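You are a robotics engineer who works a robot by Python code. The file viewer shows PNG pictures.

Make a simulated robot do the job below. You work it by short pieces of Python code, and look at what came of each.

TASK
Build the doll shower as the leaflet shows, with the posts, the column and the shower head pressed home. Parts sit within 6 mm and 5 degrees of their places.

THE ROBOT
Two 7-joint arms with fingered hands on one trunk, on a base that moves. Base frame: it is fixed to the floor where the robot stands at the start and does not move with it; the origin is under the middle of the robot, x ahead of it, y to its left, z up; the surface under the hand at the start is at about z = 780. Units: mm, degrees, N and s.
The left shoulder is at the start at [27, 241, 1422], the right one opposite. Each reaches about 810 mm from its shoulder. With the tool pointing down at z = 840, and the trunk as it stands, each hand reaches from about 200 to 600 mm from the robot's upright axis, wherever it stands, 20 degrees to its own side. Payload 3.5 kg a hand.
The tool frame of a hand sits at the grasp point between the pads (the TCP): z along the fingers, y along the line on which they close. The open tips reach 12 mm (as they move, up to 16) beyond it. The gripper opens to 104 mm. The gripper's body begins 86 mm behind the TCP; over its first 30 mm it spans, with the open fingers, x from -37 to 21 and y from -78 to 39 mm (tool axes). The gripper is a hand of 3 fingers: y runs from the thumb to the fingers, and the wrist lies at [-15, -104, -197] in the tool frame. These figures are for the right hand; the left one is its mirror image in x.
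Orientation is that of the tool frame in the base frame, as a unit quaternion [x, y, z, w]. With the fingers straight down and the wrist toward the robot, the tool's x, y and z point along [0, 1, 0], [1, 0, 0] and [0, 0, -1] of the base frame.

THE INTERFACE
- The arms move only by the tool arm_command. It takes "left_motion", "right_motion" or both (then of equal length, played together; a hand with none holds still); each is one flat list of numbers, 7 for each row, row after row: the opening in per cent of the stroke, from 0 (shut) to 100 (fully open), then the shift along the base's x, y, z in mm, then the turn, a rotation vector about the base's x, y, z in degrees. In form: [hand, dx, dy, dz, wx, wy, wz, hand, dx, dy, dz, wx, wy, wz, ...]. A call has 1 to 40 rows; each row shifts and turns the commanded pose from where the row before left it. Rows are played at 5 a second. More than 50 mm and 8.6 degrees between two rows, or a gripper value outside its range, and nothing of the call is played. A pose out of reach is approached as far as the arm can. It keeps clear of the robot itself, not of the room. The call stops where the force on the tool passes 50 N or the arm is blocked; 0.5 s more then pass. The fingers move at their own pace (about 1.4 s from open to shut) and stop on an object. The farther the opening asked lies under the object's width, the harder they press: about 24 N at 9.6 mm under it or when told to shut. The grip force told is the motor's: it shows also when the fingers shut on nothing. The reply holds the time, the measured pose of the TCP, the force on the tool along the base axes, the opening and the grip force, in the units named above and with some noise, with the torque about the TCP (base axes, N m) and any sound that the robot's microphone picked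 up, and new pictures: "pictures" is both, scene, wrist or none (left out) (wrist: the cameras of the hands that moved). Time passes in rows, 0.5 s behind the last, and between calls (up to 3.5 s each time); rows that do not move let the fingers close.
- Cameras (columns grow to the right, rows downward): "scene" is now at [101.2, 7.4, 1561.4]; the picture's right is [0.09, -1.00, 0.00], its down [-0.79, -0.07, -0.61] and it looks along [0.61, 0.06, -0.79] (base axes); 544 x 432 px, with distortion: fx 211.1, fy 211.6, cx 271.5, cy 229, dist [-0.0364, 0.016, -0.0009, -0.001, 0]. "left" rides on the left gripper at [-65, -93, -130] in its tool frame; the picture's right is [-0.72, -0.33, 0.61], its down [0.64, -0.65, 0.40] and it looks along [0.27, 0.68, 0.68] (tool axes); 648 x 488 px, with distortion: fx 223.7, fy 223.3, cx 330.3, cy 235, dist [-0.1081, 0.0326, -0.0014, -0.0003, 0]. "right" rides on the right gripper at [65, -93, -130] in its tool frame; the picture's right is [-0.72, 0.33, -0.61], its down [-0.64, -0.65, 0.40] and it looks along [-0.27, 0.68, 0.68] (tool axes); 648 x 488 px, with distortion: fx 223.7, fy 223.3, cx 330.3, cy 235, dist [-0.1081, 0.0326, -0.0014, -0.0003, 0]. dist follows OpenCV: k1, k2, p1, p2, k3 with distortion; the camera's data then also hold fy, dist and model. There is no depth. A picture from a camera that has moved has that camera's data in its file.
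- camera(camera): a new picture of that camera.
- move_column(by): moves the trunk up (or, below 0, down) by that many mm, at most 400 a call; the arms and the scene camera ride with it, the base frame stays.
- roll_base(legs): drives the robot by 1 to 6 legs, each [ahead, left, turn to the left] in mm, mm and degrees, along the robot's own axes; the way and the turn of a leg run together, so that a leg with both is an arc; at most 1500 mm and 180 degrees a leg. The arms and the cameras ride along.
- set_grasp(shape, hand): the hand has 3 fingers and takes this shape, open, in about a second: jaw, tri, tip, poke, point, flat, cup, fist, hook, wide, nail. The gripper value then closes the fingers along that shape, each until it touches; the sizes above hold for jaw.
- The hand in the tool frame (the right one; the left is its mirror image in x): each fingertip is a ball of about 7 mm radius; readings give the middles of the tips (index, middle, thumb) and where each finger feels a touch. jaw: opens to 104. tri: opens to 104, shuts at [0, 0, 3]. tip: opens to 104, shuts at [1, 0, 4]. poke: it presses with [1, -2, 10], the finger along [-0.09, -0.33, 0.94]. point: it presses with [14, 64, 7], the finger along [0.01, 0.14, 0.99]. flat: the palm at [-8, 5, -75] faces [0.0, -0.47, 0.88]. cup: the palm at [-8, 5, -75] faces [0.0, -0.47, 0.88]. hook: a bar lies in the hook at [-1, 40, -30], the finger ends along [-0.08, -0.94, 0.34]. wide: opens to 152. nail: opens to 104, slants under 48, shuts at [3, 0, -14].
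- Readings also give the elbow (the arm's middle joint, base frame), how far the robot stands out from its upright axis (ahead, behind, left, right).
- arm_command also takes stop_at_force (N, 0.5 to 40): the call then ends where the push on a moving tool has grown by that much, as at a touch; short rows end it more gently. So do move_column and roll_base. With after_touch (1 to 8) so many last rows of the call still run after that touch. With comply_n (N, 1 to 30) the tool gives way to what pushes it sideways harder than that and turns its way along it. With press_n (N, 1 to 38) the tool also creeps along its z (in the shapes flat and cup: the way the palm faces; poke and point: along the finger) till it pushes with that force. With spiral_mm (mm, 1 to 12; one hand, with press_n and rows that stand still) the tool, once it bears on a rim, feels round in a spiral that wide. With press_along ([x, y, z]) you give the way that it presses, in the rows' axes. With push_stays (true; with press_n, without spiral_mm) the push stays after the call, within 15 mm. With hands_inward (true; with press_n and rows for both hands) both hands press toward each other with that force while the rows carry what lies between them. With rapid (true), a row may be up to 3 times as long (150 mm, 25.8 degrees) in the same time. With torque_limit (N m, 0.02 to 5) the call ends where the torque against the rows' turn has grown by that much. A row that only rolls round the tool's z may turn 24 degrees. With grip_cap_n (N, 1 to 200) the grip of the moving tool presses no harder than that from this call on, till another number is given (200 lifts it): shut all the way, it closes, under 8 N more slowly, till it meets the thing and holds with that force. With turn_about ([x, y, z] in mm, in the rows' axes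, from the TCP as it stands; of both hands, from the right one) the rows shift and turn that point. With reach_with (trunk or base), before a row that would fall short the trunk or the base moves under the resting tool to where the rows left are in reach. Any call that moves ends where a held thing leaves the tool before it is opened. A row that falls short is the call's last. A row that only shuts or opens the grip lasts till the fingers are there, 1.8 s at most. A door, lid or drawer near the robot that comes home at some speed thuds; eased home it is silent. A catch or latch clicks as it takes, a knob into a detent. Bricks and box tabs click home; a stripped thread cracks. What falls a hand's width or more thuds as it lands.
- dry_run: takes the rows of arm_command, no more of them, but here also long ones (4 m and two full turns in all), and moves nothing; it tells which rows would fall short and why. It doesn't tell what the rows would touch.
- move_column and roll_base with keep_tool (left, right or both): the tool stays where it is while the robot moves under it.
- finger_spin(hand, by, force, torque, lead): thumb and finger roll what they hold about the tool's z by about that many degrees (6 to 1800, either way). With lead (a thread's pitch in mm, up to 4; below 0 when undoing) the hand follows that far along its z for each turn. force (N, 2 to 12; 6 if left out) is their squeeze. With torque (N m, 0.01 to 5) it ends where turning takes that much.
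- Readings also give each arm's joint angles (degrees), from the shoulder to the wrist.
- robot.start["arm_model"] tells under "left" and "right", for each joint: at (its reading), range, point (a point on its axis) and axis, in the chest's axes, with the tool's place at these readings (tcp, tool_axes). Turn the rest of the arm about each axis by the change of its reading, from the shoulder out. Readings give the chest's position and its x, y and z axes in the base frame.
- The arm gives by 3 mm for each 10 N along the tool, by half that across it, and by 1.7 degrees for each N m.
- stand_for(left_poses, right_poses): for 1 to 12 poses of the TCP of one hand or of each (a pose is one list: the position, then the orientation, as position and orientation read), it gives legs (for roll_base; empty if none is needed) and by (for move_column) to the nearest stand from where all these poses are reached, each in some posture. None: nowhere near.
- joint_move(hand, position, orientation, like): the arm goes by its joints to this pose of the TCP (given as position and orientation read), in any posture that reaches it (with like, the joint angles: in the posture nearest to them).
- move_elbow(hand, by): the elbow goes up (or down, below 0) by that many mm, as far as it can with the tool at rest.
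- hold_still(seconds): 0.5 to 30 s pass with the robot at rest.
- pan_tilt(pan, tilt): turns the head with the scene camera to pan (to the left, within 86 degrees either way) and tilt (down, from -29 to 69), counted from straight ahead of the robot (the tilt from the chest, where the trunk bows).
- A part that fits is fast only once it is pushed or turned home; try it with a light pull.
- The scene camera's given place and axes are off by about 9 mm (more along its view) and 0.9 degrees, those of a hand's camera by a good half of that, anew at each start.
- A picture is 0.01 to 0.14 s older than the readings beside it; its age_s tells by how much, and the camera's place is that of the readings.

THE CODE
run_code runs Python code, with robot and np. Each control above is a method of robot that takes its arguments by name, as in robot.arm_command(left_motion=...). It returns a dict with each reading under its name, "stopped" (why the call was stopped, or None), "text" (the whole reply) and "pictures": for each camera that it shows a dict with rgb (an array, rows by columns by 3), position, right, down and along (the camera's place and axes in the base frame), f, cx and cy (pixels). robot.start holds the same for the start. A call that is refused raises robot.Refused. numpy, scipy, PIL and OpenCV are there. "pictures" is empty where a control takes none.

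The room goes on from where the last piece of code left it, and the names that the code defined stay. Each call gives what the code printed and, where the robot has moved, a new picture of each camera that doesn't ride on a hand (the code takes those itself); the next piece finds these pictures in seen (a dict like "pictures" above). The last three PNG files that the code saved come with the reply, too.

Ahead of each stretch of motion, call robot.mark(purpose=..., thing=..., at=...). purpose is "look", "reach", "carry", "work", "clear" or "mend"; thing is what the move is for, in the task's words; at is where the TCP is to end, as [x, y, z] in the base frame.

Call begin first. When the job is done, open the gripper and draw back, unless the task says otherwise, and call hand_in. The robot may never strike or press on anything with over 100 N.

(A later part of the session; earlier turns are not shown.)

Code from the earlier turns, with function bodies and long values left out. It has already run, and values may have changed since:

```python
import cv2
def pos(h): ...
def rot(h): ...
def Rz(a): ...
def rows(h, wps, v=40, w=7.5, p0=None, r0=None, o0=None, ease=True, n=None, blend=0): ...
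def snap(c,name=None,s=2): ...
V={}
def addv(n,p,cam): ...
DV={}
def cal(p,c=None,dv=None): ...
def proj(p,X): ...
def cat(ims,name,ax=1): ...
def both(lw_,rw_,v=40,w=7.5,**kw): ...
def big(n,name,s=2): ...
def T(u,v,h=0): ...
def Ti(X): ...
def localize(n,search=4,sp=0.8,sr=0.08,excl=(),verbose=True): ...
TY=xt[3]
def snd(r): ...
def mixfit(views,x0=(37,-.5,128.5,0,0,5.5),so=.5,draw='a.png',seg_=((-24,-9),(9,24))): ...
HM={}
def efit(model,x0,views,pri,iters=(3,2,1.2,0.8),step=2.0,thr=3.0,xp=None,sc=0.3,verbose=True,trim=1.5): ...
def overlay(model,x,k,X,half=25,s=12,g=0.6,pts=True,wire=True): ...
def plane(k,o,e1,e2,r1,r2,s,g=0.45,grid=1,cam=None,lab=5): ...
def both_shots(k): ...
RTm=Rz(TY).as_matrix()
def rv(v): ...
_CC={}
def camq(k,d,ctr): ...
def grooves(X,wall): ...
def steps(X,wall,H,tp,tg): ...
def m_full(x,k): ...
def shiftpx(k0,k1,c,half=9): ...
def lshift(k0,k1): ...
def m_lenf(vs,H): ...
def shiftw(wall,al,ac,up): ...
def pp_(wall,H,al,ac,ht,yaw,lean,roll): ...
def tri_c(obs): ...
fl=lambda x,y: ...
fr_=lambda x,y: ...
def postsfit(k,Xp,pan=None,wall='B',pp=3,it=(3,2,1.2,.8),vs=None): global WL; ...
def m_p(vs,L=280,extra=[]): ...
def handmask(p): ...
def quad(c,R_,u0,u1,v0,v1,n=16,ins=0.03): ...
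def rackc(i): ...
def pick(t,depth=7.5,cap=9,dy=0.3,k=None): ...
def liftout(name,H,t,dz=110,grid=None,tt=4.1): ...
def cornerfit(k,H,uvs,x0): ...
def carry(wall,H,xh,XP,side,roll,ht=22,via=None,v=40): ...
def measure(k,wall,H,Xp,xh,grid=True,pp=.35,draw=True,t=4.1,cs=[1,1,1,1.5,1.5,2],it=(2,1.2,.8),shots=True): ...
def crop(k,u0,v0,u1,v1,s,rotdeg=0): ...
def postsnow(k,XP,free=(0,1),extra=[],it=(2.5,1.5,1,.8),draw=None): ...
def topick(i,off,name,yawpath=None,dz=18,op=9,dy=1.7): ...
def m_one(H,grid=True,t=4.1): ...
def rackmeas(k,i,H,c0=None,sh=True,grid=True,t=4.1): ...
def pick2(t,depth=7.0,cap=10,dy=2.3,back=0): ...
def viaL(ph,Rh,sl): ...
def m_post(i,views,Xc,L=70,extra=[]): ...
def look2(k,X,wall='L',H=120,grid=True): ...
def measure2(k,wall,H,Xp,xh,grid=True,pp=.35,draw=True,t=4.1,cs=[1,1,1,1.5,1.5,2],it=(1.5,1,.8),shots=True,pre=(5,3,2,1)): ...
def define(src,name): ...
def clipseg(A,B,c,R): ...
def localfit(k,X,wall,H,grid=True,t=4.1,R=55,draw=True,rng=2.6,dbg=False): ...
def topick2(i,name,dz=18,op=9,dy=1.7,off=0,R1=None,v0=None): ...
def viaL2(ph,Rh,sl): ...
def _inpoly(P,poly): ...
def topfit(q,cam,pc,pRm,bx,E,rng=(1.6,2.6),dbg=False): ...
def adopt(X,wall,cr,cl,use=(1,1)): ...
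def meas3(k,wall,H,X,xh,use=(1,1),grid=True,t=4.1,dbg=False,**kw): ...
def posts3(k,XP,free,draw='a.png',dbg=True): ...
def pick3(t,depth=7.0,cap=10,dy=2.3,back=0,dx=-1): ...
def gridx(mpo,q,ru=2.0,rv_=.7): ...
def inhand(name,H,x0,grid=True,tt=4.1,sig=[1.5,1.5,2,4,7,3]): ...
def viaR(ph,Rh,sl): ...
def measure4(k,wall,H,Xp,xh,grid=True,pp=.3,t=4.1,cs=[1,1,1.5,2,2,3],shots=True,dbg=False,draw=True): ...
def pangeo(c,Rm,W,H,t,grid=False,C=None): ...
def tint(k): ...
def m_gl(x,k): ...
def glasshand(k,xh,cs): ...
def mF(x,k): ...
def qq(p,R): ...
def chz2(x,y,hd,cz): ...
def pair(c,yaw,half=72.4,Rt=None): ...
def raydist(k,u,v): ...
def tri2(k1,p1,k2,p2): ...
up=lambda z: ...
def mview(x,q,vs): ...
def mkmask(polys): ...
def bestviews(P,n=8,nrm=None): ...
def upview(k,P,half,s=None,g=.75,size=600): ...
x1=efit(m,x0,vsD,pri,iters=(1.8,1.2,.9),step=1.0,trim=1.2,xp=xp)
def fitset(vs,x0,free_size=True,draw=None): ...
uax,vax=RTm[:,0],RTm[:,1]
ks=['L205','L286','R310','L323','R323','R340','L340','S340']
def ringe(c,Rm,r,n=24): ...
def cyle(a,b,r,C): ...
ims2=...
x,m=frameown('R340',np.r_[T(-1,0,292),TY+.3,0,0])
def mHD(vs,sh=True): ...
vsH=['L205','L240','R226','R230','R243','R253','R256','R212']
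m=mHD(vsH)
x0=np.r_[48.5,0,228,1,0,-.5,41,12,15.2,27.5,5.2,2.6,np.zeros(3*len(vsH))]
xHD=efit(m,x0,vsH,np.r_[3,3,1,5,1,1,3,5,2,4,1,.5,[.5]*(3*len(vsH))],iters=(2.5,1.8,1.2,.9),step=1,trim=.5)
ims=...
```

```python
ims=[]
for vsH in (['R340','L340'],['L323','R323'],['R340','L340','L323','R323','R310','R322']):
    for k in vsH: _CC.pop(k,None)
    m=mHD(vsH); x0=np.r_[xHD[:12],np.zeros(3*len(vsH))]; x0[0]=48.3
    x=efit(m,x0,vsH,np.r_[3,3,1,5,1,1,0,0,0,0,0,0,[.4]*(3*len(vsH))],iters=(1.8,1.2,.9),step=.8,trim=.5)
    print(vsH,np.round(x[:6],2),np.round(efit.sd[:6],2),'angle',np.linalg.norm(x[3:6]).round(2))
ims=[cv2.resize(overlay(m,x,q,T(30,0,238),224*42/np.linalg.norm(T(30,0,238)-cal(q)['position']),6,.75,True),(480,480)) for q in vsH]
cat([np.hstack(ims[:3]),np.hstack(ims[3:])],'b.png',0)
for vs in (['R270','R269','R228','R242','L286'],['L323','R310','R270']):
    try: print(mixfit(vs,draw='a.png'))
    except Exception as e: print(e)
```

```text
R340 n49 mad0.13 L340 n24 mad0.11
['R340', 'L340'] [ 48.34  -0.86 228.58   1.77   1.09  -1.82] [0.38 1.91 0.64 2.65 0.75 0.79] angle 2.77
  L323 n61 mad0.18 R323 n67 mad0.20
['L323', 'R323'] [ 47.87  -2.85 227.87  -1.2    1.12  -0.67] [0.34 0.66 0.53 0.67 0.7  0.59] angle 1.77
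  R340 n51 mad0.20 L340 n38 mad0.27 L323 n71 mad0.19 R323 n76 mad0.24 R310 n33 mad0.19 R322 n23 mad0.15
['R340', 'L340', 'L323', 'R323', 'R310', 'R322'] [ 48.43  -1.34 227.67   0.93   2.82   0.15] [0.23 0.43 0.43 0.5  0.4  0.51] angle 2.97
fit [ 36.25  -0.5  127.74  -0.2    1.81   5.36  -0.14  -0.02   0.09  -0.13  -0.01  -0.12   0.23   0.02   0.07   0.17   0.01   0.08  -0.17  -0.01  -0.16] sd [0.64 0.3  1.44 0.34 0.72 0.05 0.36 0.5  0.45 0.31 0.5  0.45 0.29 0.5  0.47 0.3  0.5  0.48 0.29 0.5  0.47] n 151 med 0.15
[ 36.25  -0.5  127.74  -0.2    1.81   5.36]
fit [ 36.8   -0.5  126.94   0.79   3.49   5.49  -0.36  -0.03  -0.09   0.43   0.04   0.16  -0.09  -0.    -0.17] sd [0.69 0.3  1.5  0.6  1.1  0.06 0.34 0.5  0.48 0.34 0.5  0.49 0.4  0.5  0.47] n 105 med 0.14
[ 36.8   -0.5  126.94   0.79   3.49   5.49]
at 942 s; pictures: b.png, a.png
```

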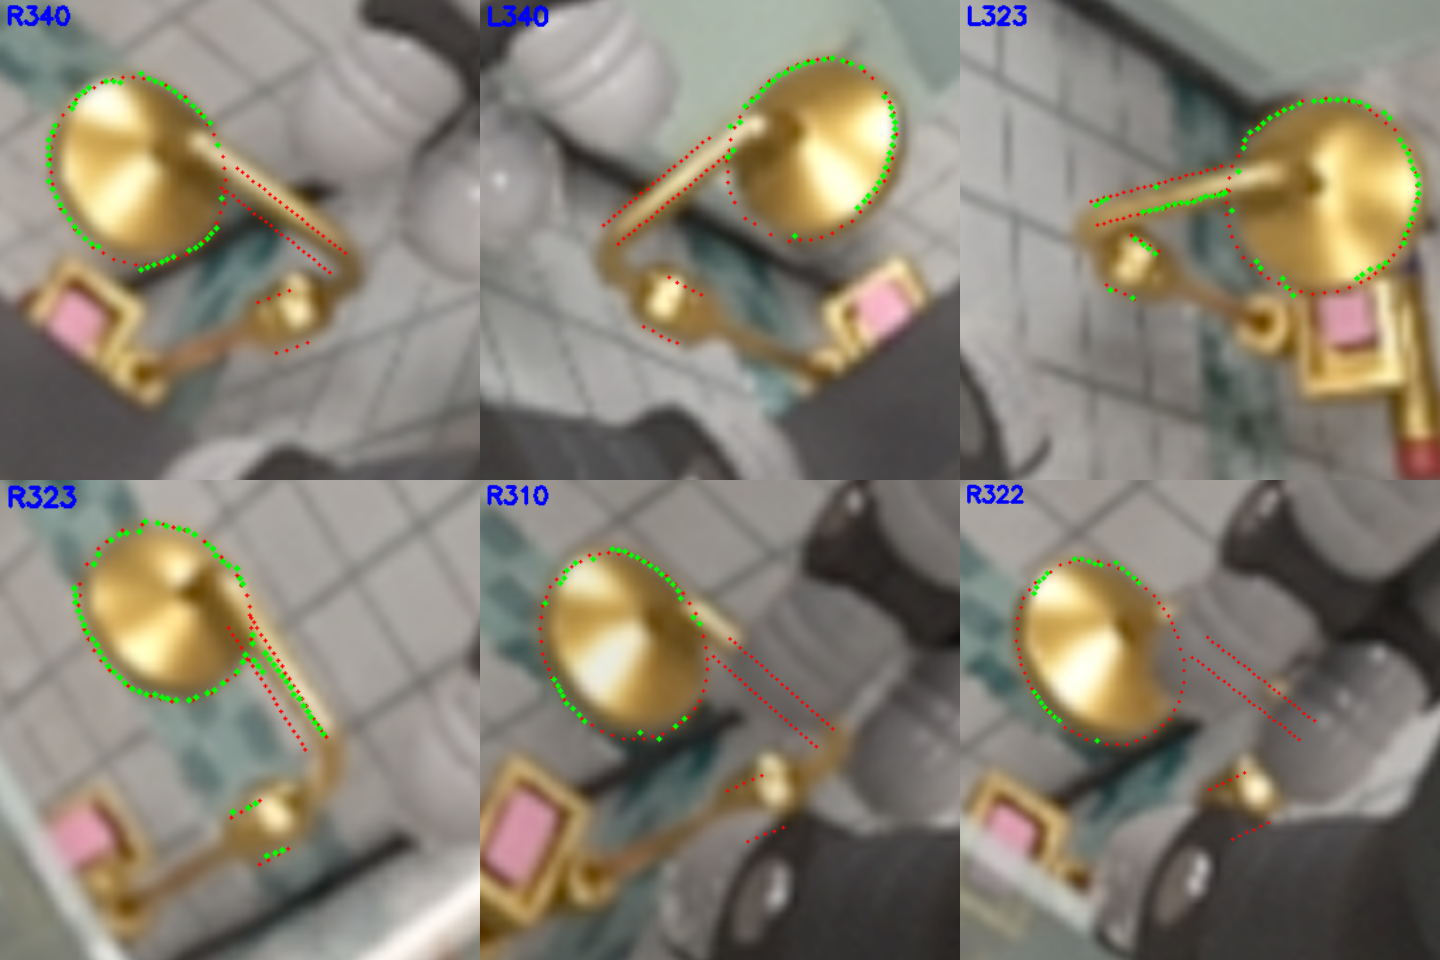

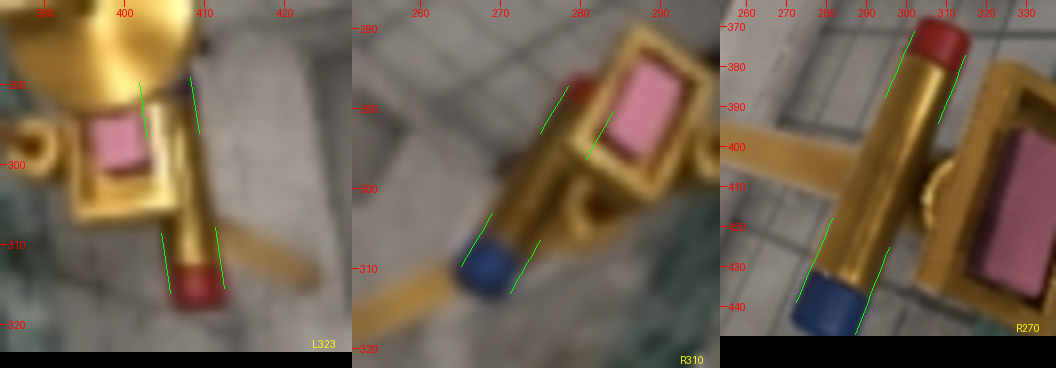

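```python
lw=[(pos('left')+RTm@np.array([-105,105,15.]),Rz(25)*rot('left'),90)]
rw=[(pos('right')+RTm@np.array([-105,-105,15.]),Rz(-25)*rot('right'),90)]
n=max(len(rows('left',lw,26,5)),len(rows('right',rw,26,5)))//7
t=robot.dry_run(left_motion=rows('left',lw,26,5,n=n),right_motion=rows('right',rw,26,5,n=n))['text']; print(t[:300])
if t.startswith('every row'):
    robot.mark(purpose='clear',thing='doll shower',at=list(map(float,rw[0][0])))
    r=both(lw,rw,v=26,w=5); print(r['stopped'],snd(r))
both_shots(341)
for q in ['R341','L341']: localize(q); _CC.pop(q,None)
ps=snap('scene'); addv('S341',ps,'scene')
cat([upview(k,T(0,0,150),210,size=640) for k in ['L341','S341','R341']],'a.png')
big('S341','b.png',2.5)
```

```text
every row is in reach
left fingertips at the last pose, as now bent (base frame): [[434.0, 564.0, 1164.0], [448.0, 573.0, 1164.0], [417.0, 607.0, 1164.0]]
right fingertips at the last pose, as now bent (base frame): [[468.0, 257.0, 1163.0], [484.0, 252.0, 1163.0], [459.0, 213.0, 1165.0]]
t 944.1 stopped None
left [ 428.9  587.3 1168. ] rv [ -0.76  -1.44 -58.67] F [0.1, -0.2, 0.6] M [0.0, 0.02, -0.02] w 93.9 gf 0.0 J [32.4, 55.3, -30.3, 134.8, 73.3, -75.5, -1.9]
right [ 466.3  234.3 1167.2] rv [-0.87  1.04 71.47] F [-0.2, -0.2, -0.4] M [0.03, 0.01, -0.02] w 93.6 gf 0.1 J [34.6, 49.9, -27.3, 125.7, 78.8, -83.8, -15.7]
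None []
loc R341 121 med 0.07 [ 0.29  1.24 -0.02 -0.04  0.08  0.08] sd [0.49 0.46 0.33]
loc L341 74 med 0.12 [0.24 1.13 0.88 0.05 0.19 0.07] sd [0.32 0.33 0.28]
at 944 s; pictures: scene, a.png, b.png
```

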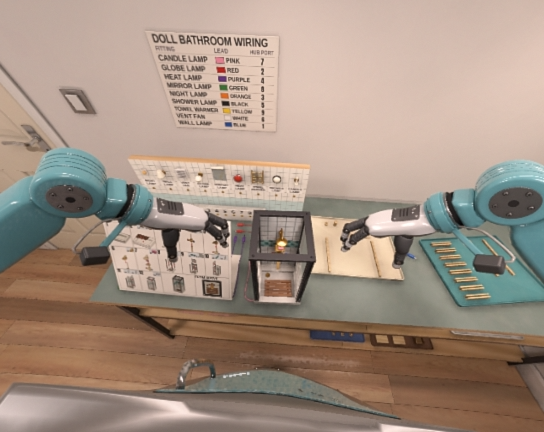

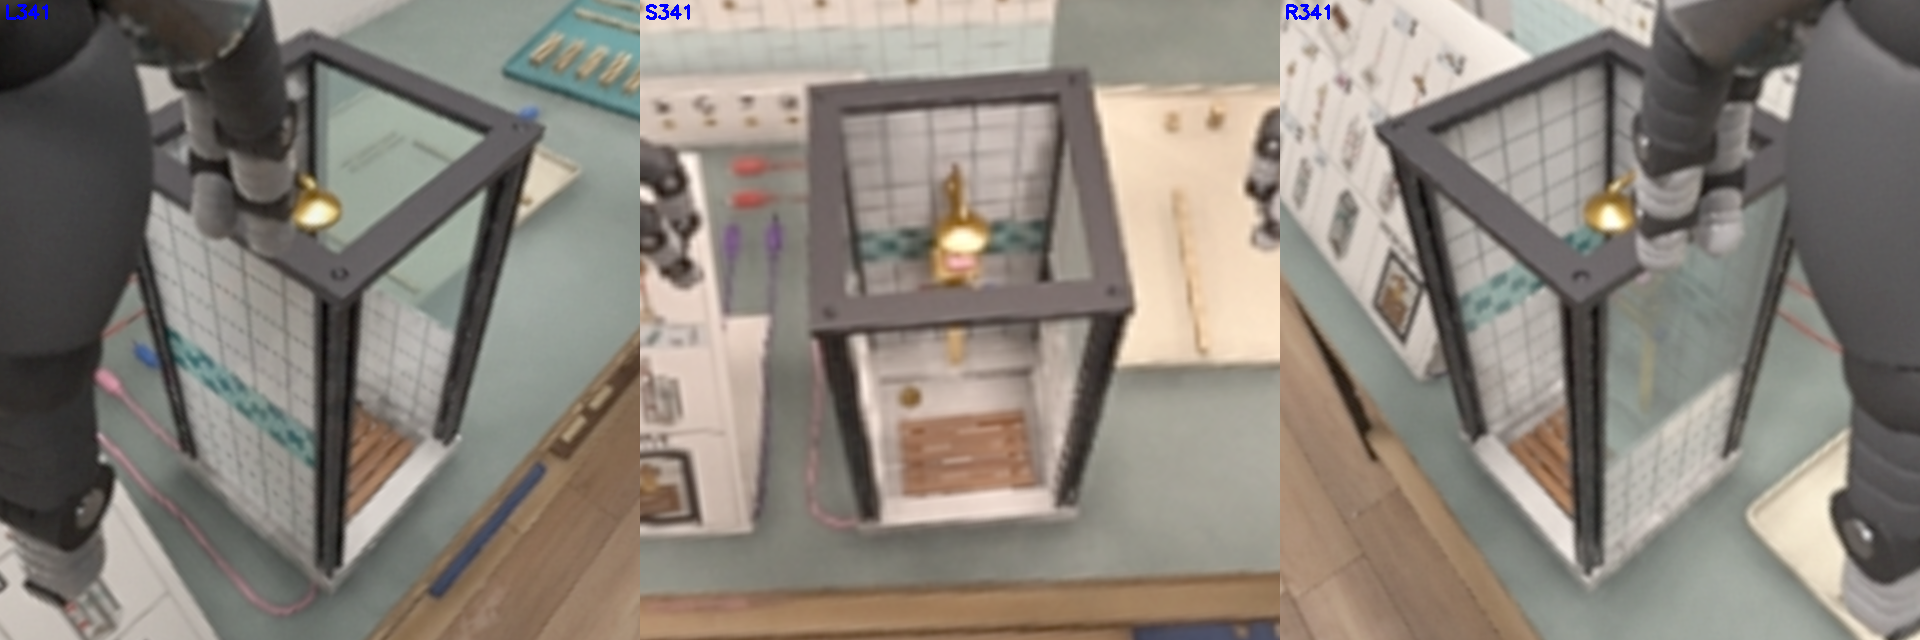

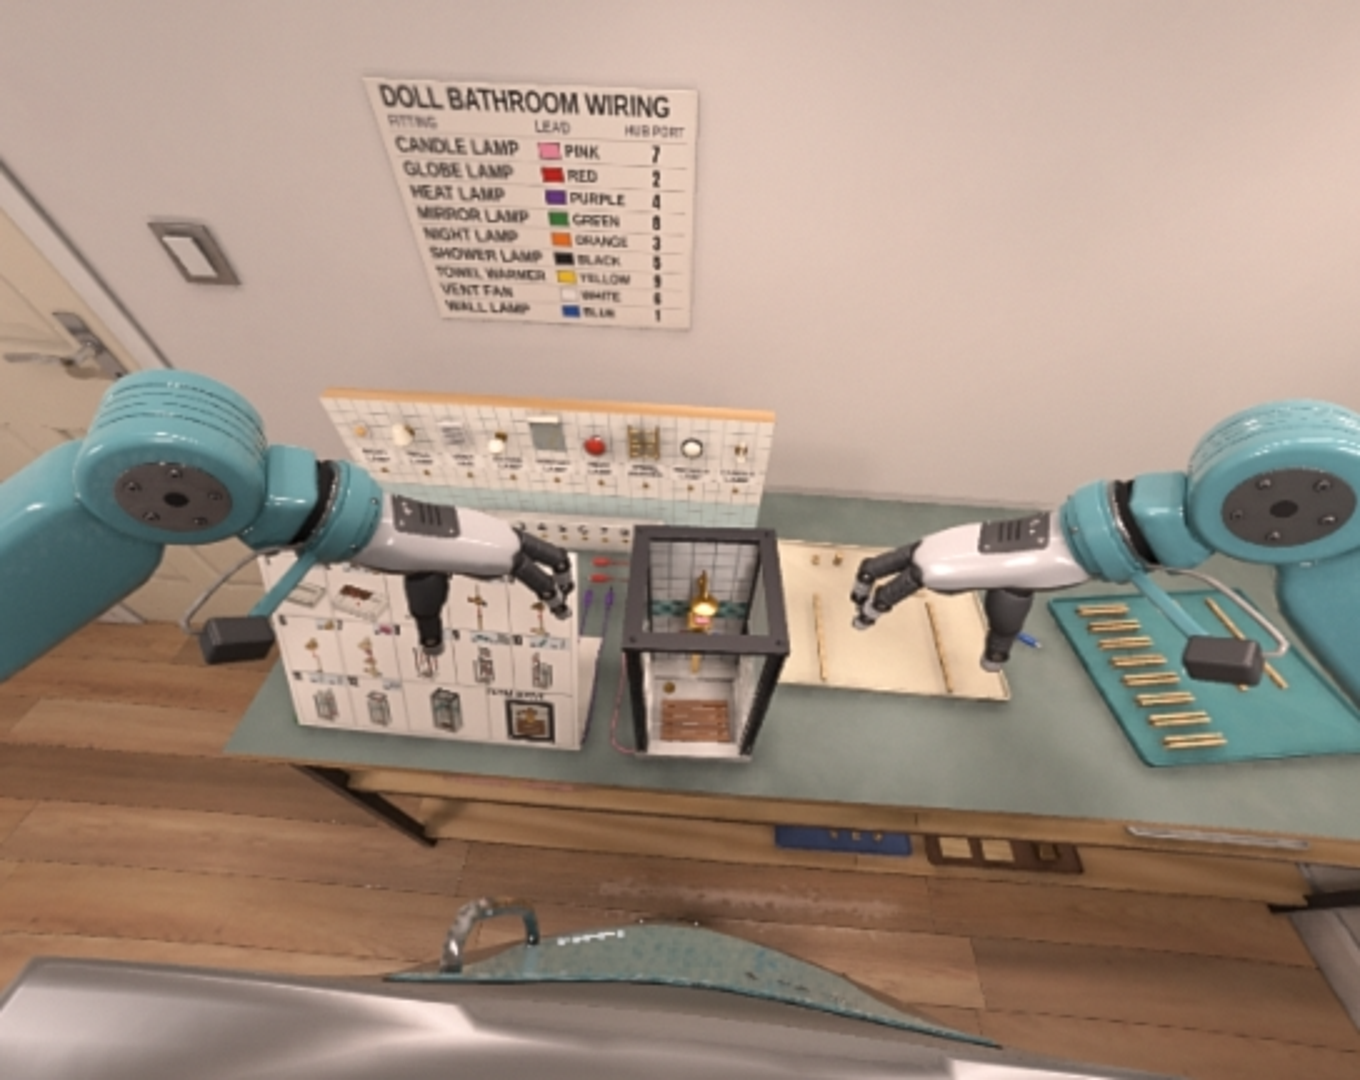

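```python
ims=[]
for P in (np.array([868,250,795.]),):
    L_=[]
    for k,p in V.items():
        if k[0] not in 'RL' or 'cam' not in p or not k[1:].isdigit() or int(k[1:])<150: continue
        c=cal(k); d=P-np.array(c['position'])
        if d@np.array(c['along'])<=0.5*np.linalg.norm(d): continue
        uv=proj(c,np.array([P]))[0]
        if 30<uv[0]<618 and 30<uv[1]<458 and HM[p['cam']][int(uv[1]),int(uv[0])]>0: L_.append((np.linalg.norm(d),k))
    ks=[k for _,k in sorted(L_)[:40:7]]; print(ks)
    ims=[upview(k,P,70,size=500) for k in ks]
cat([np.hstack(ims[:3]),np.hstack(ims[3:6])],'a.png',0)
```

```text
['R188', 'R156', 'R162', 'R153', 'R201', 'R194']
at 944 s; pictures: a.png
```

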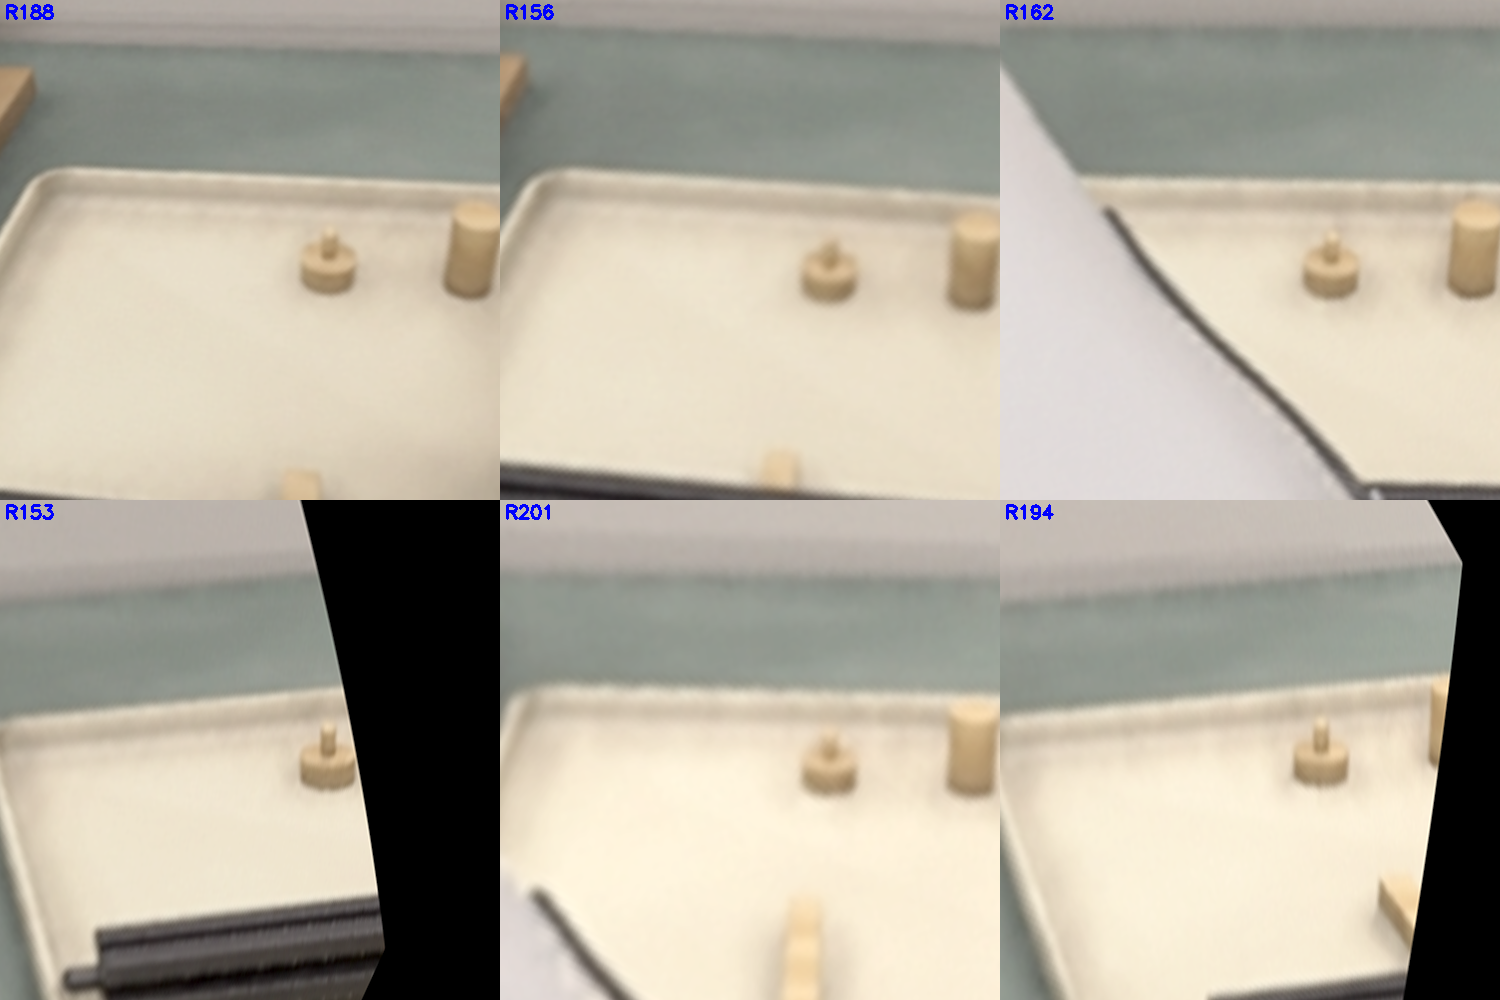

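Request:
hand_in()

```text
Handed in.
```

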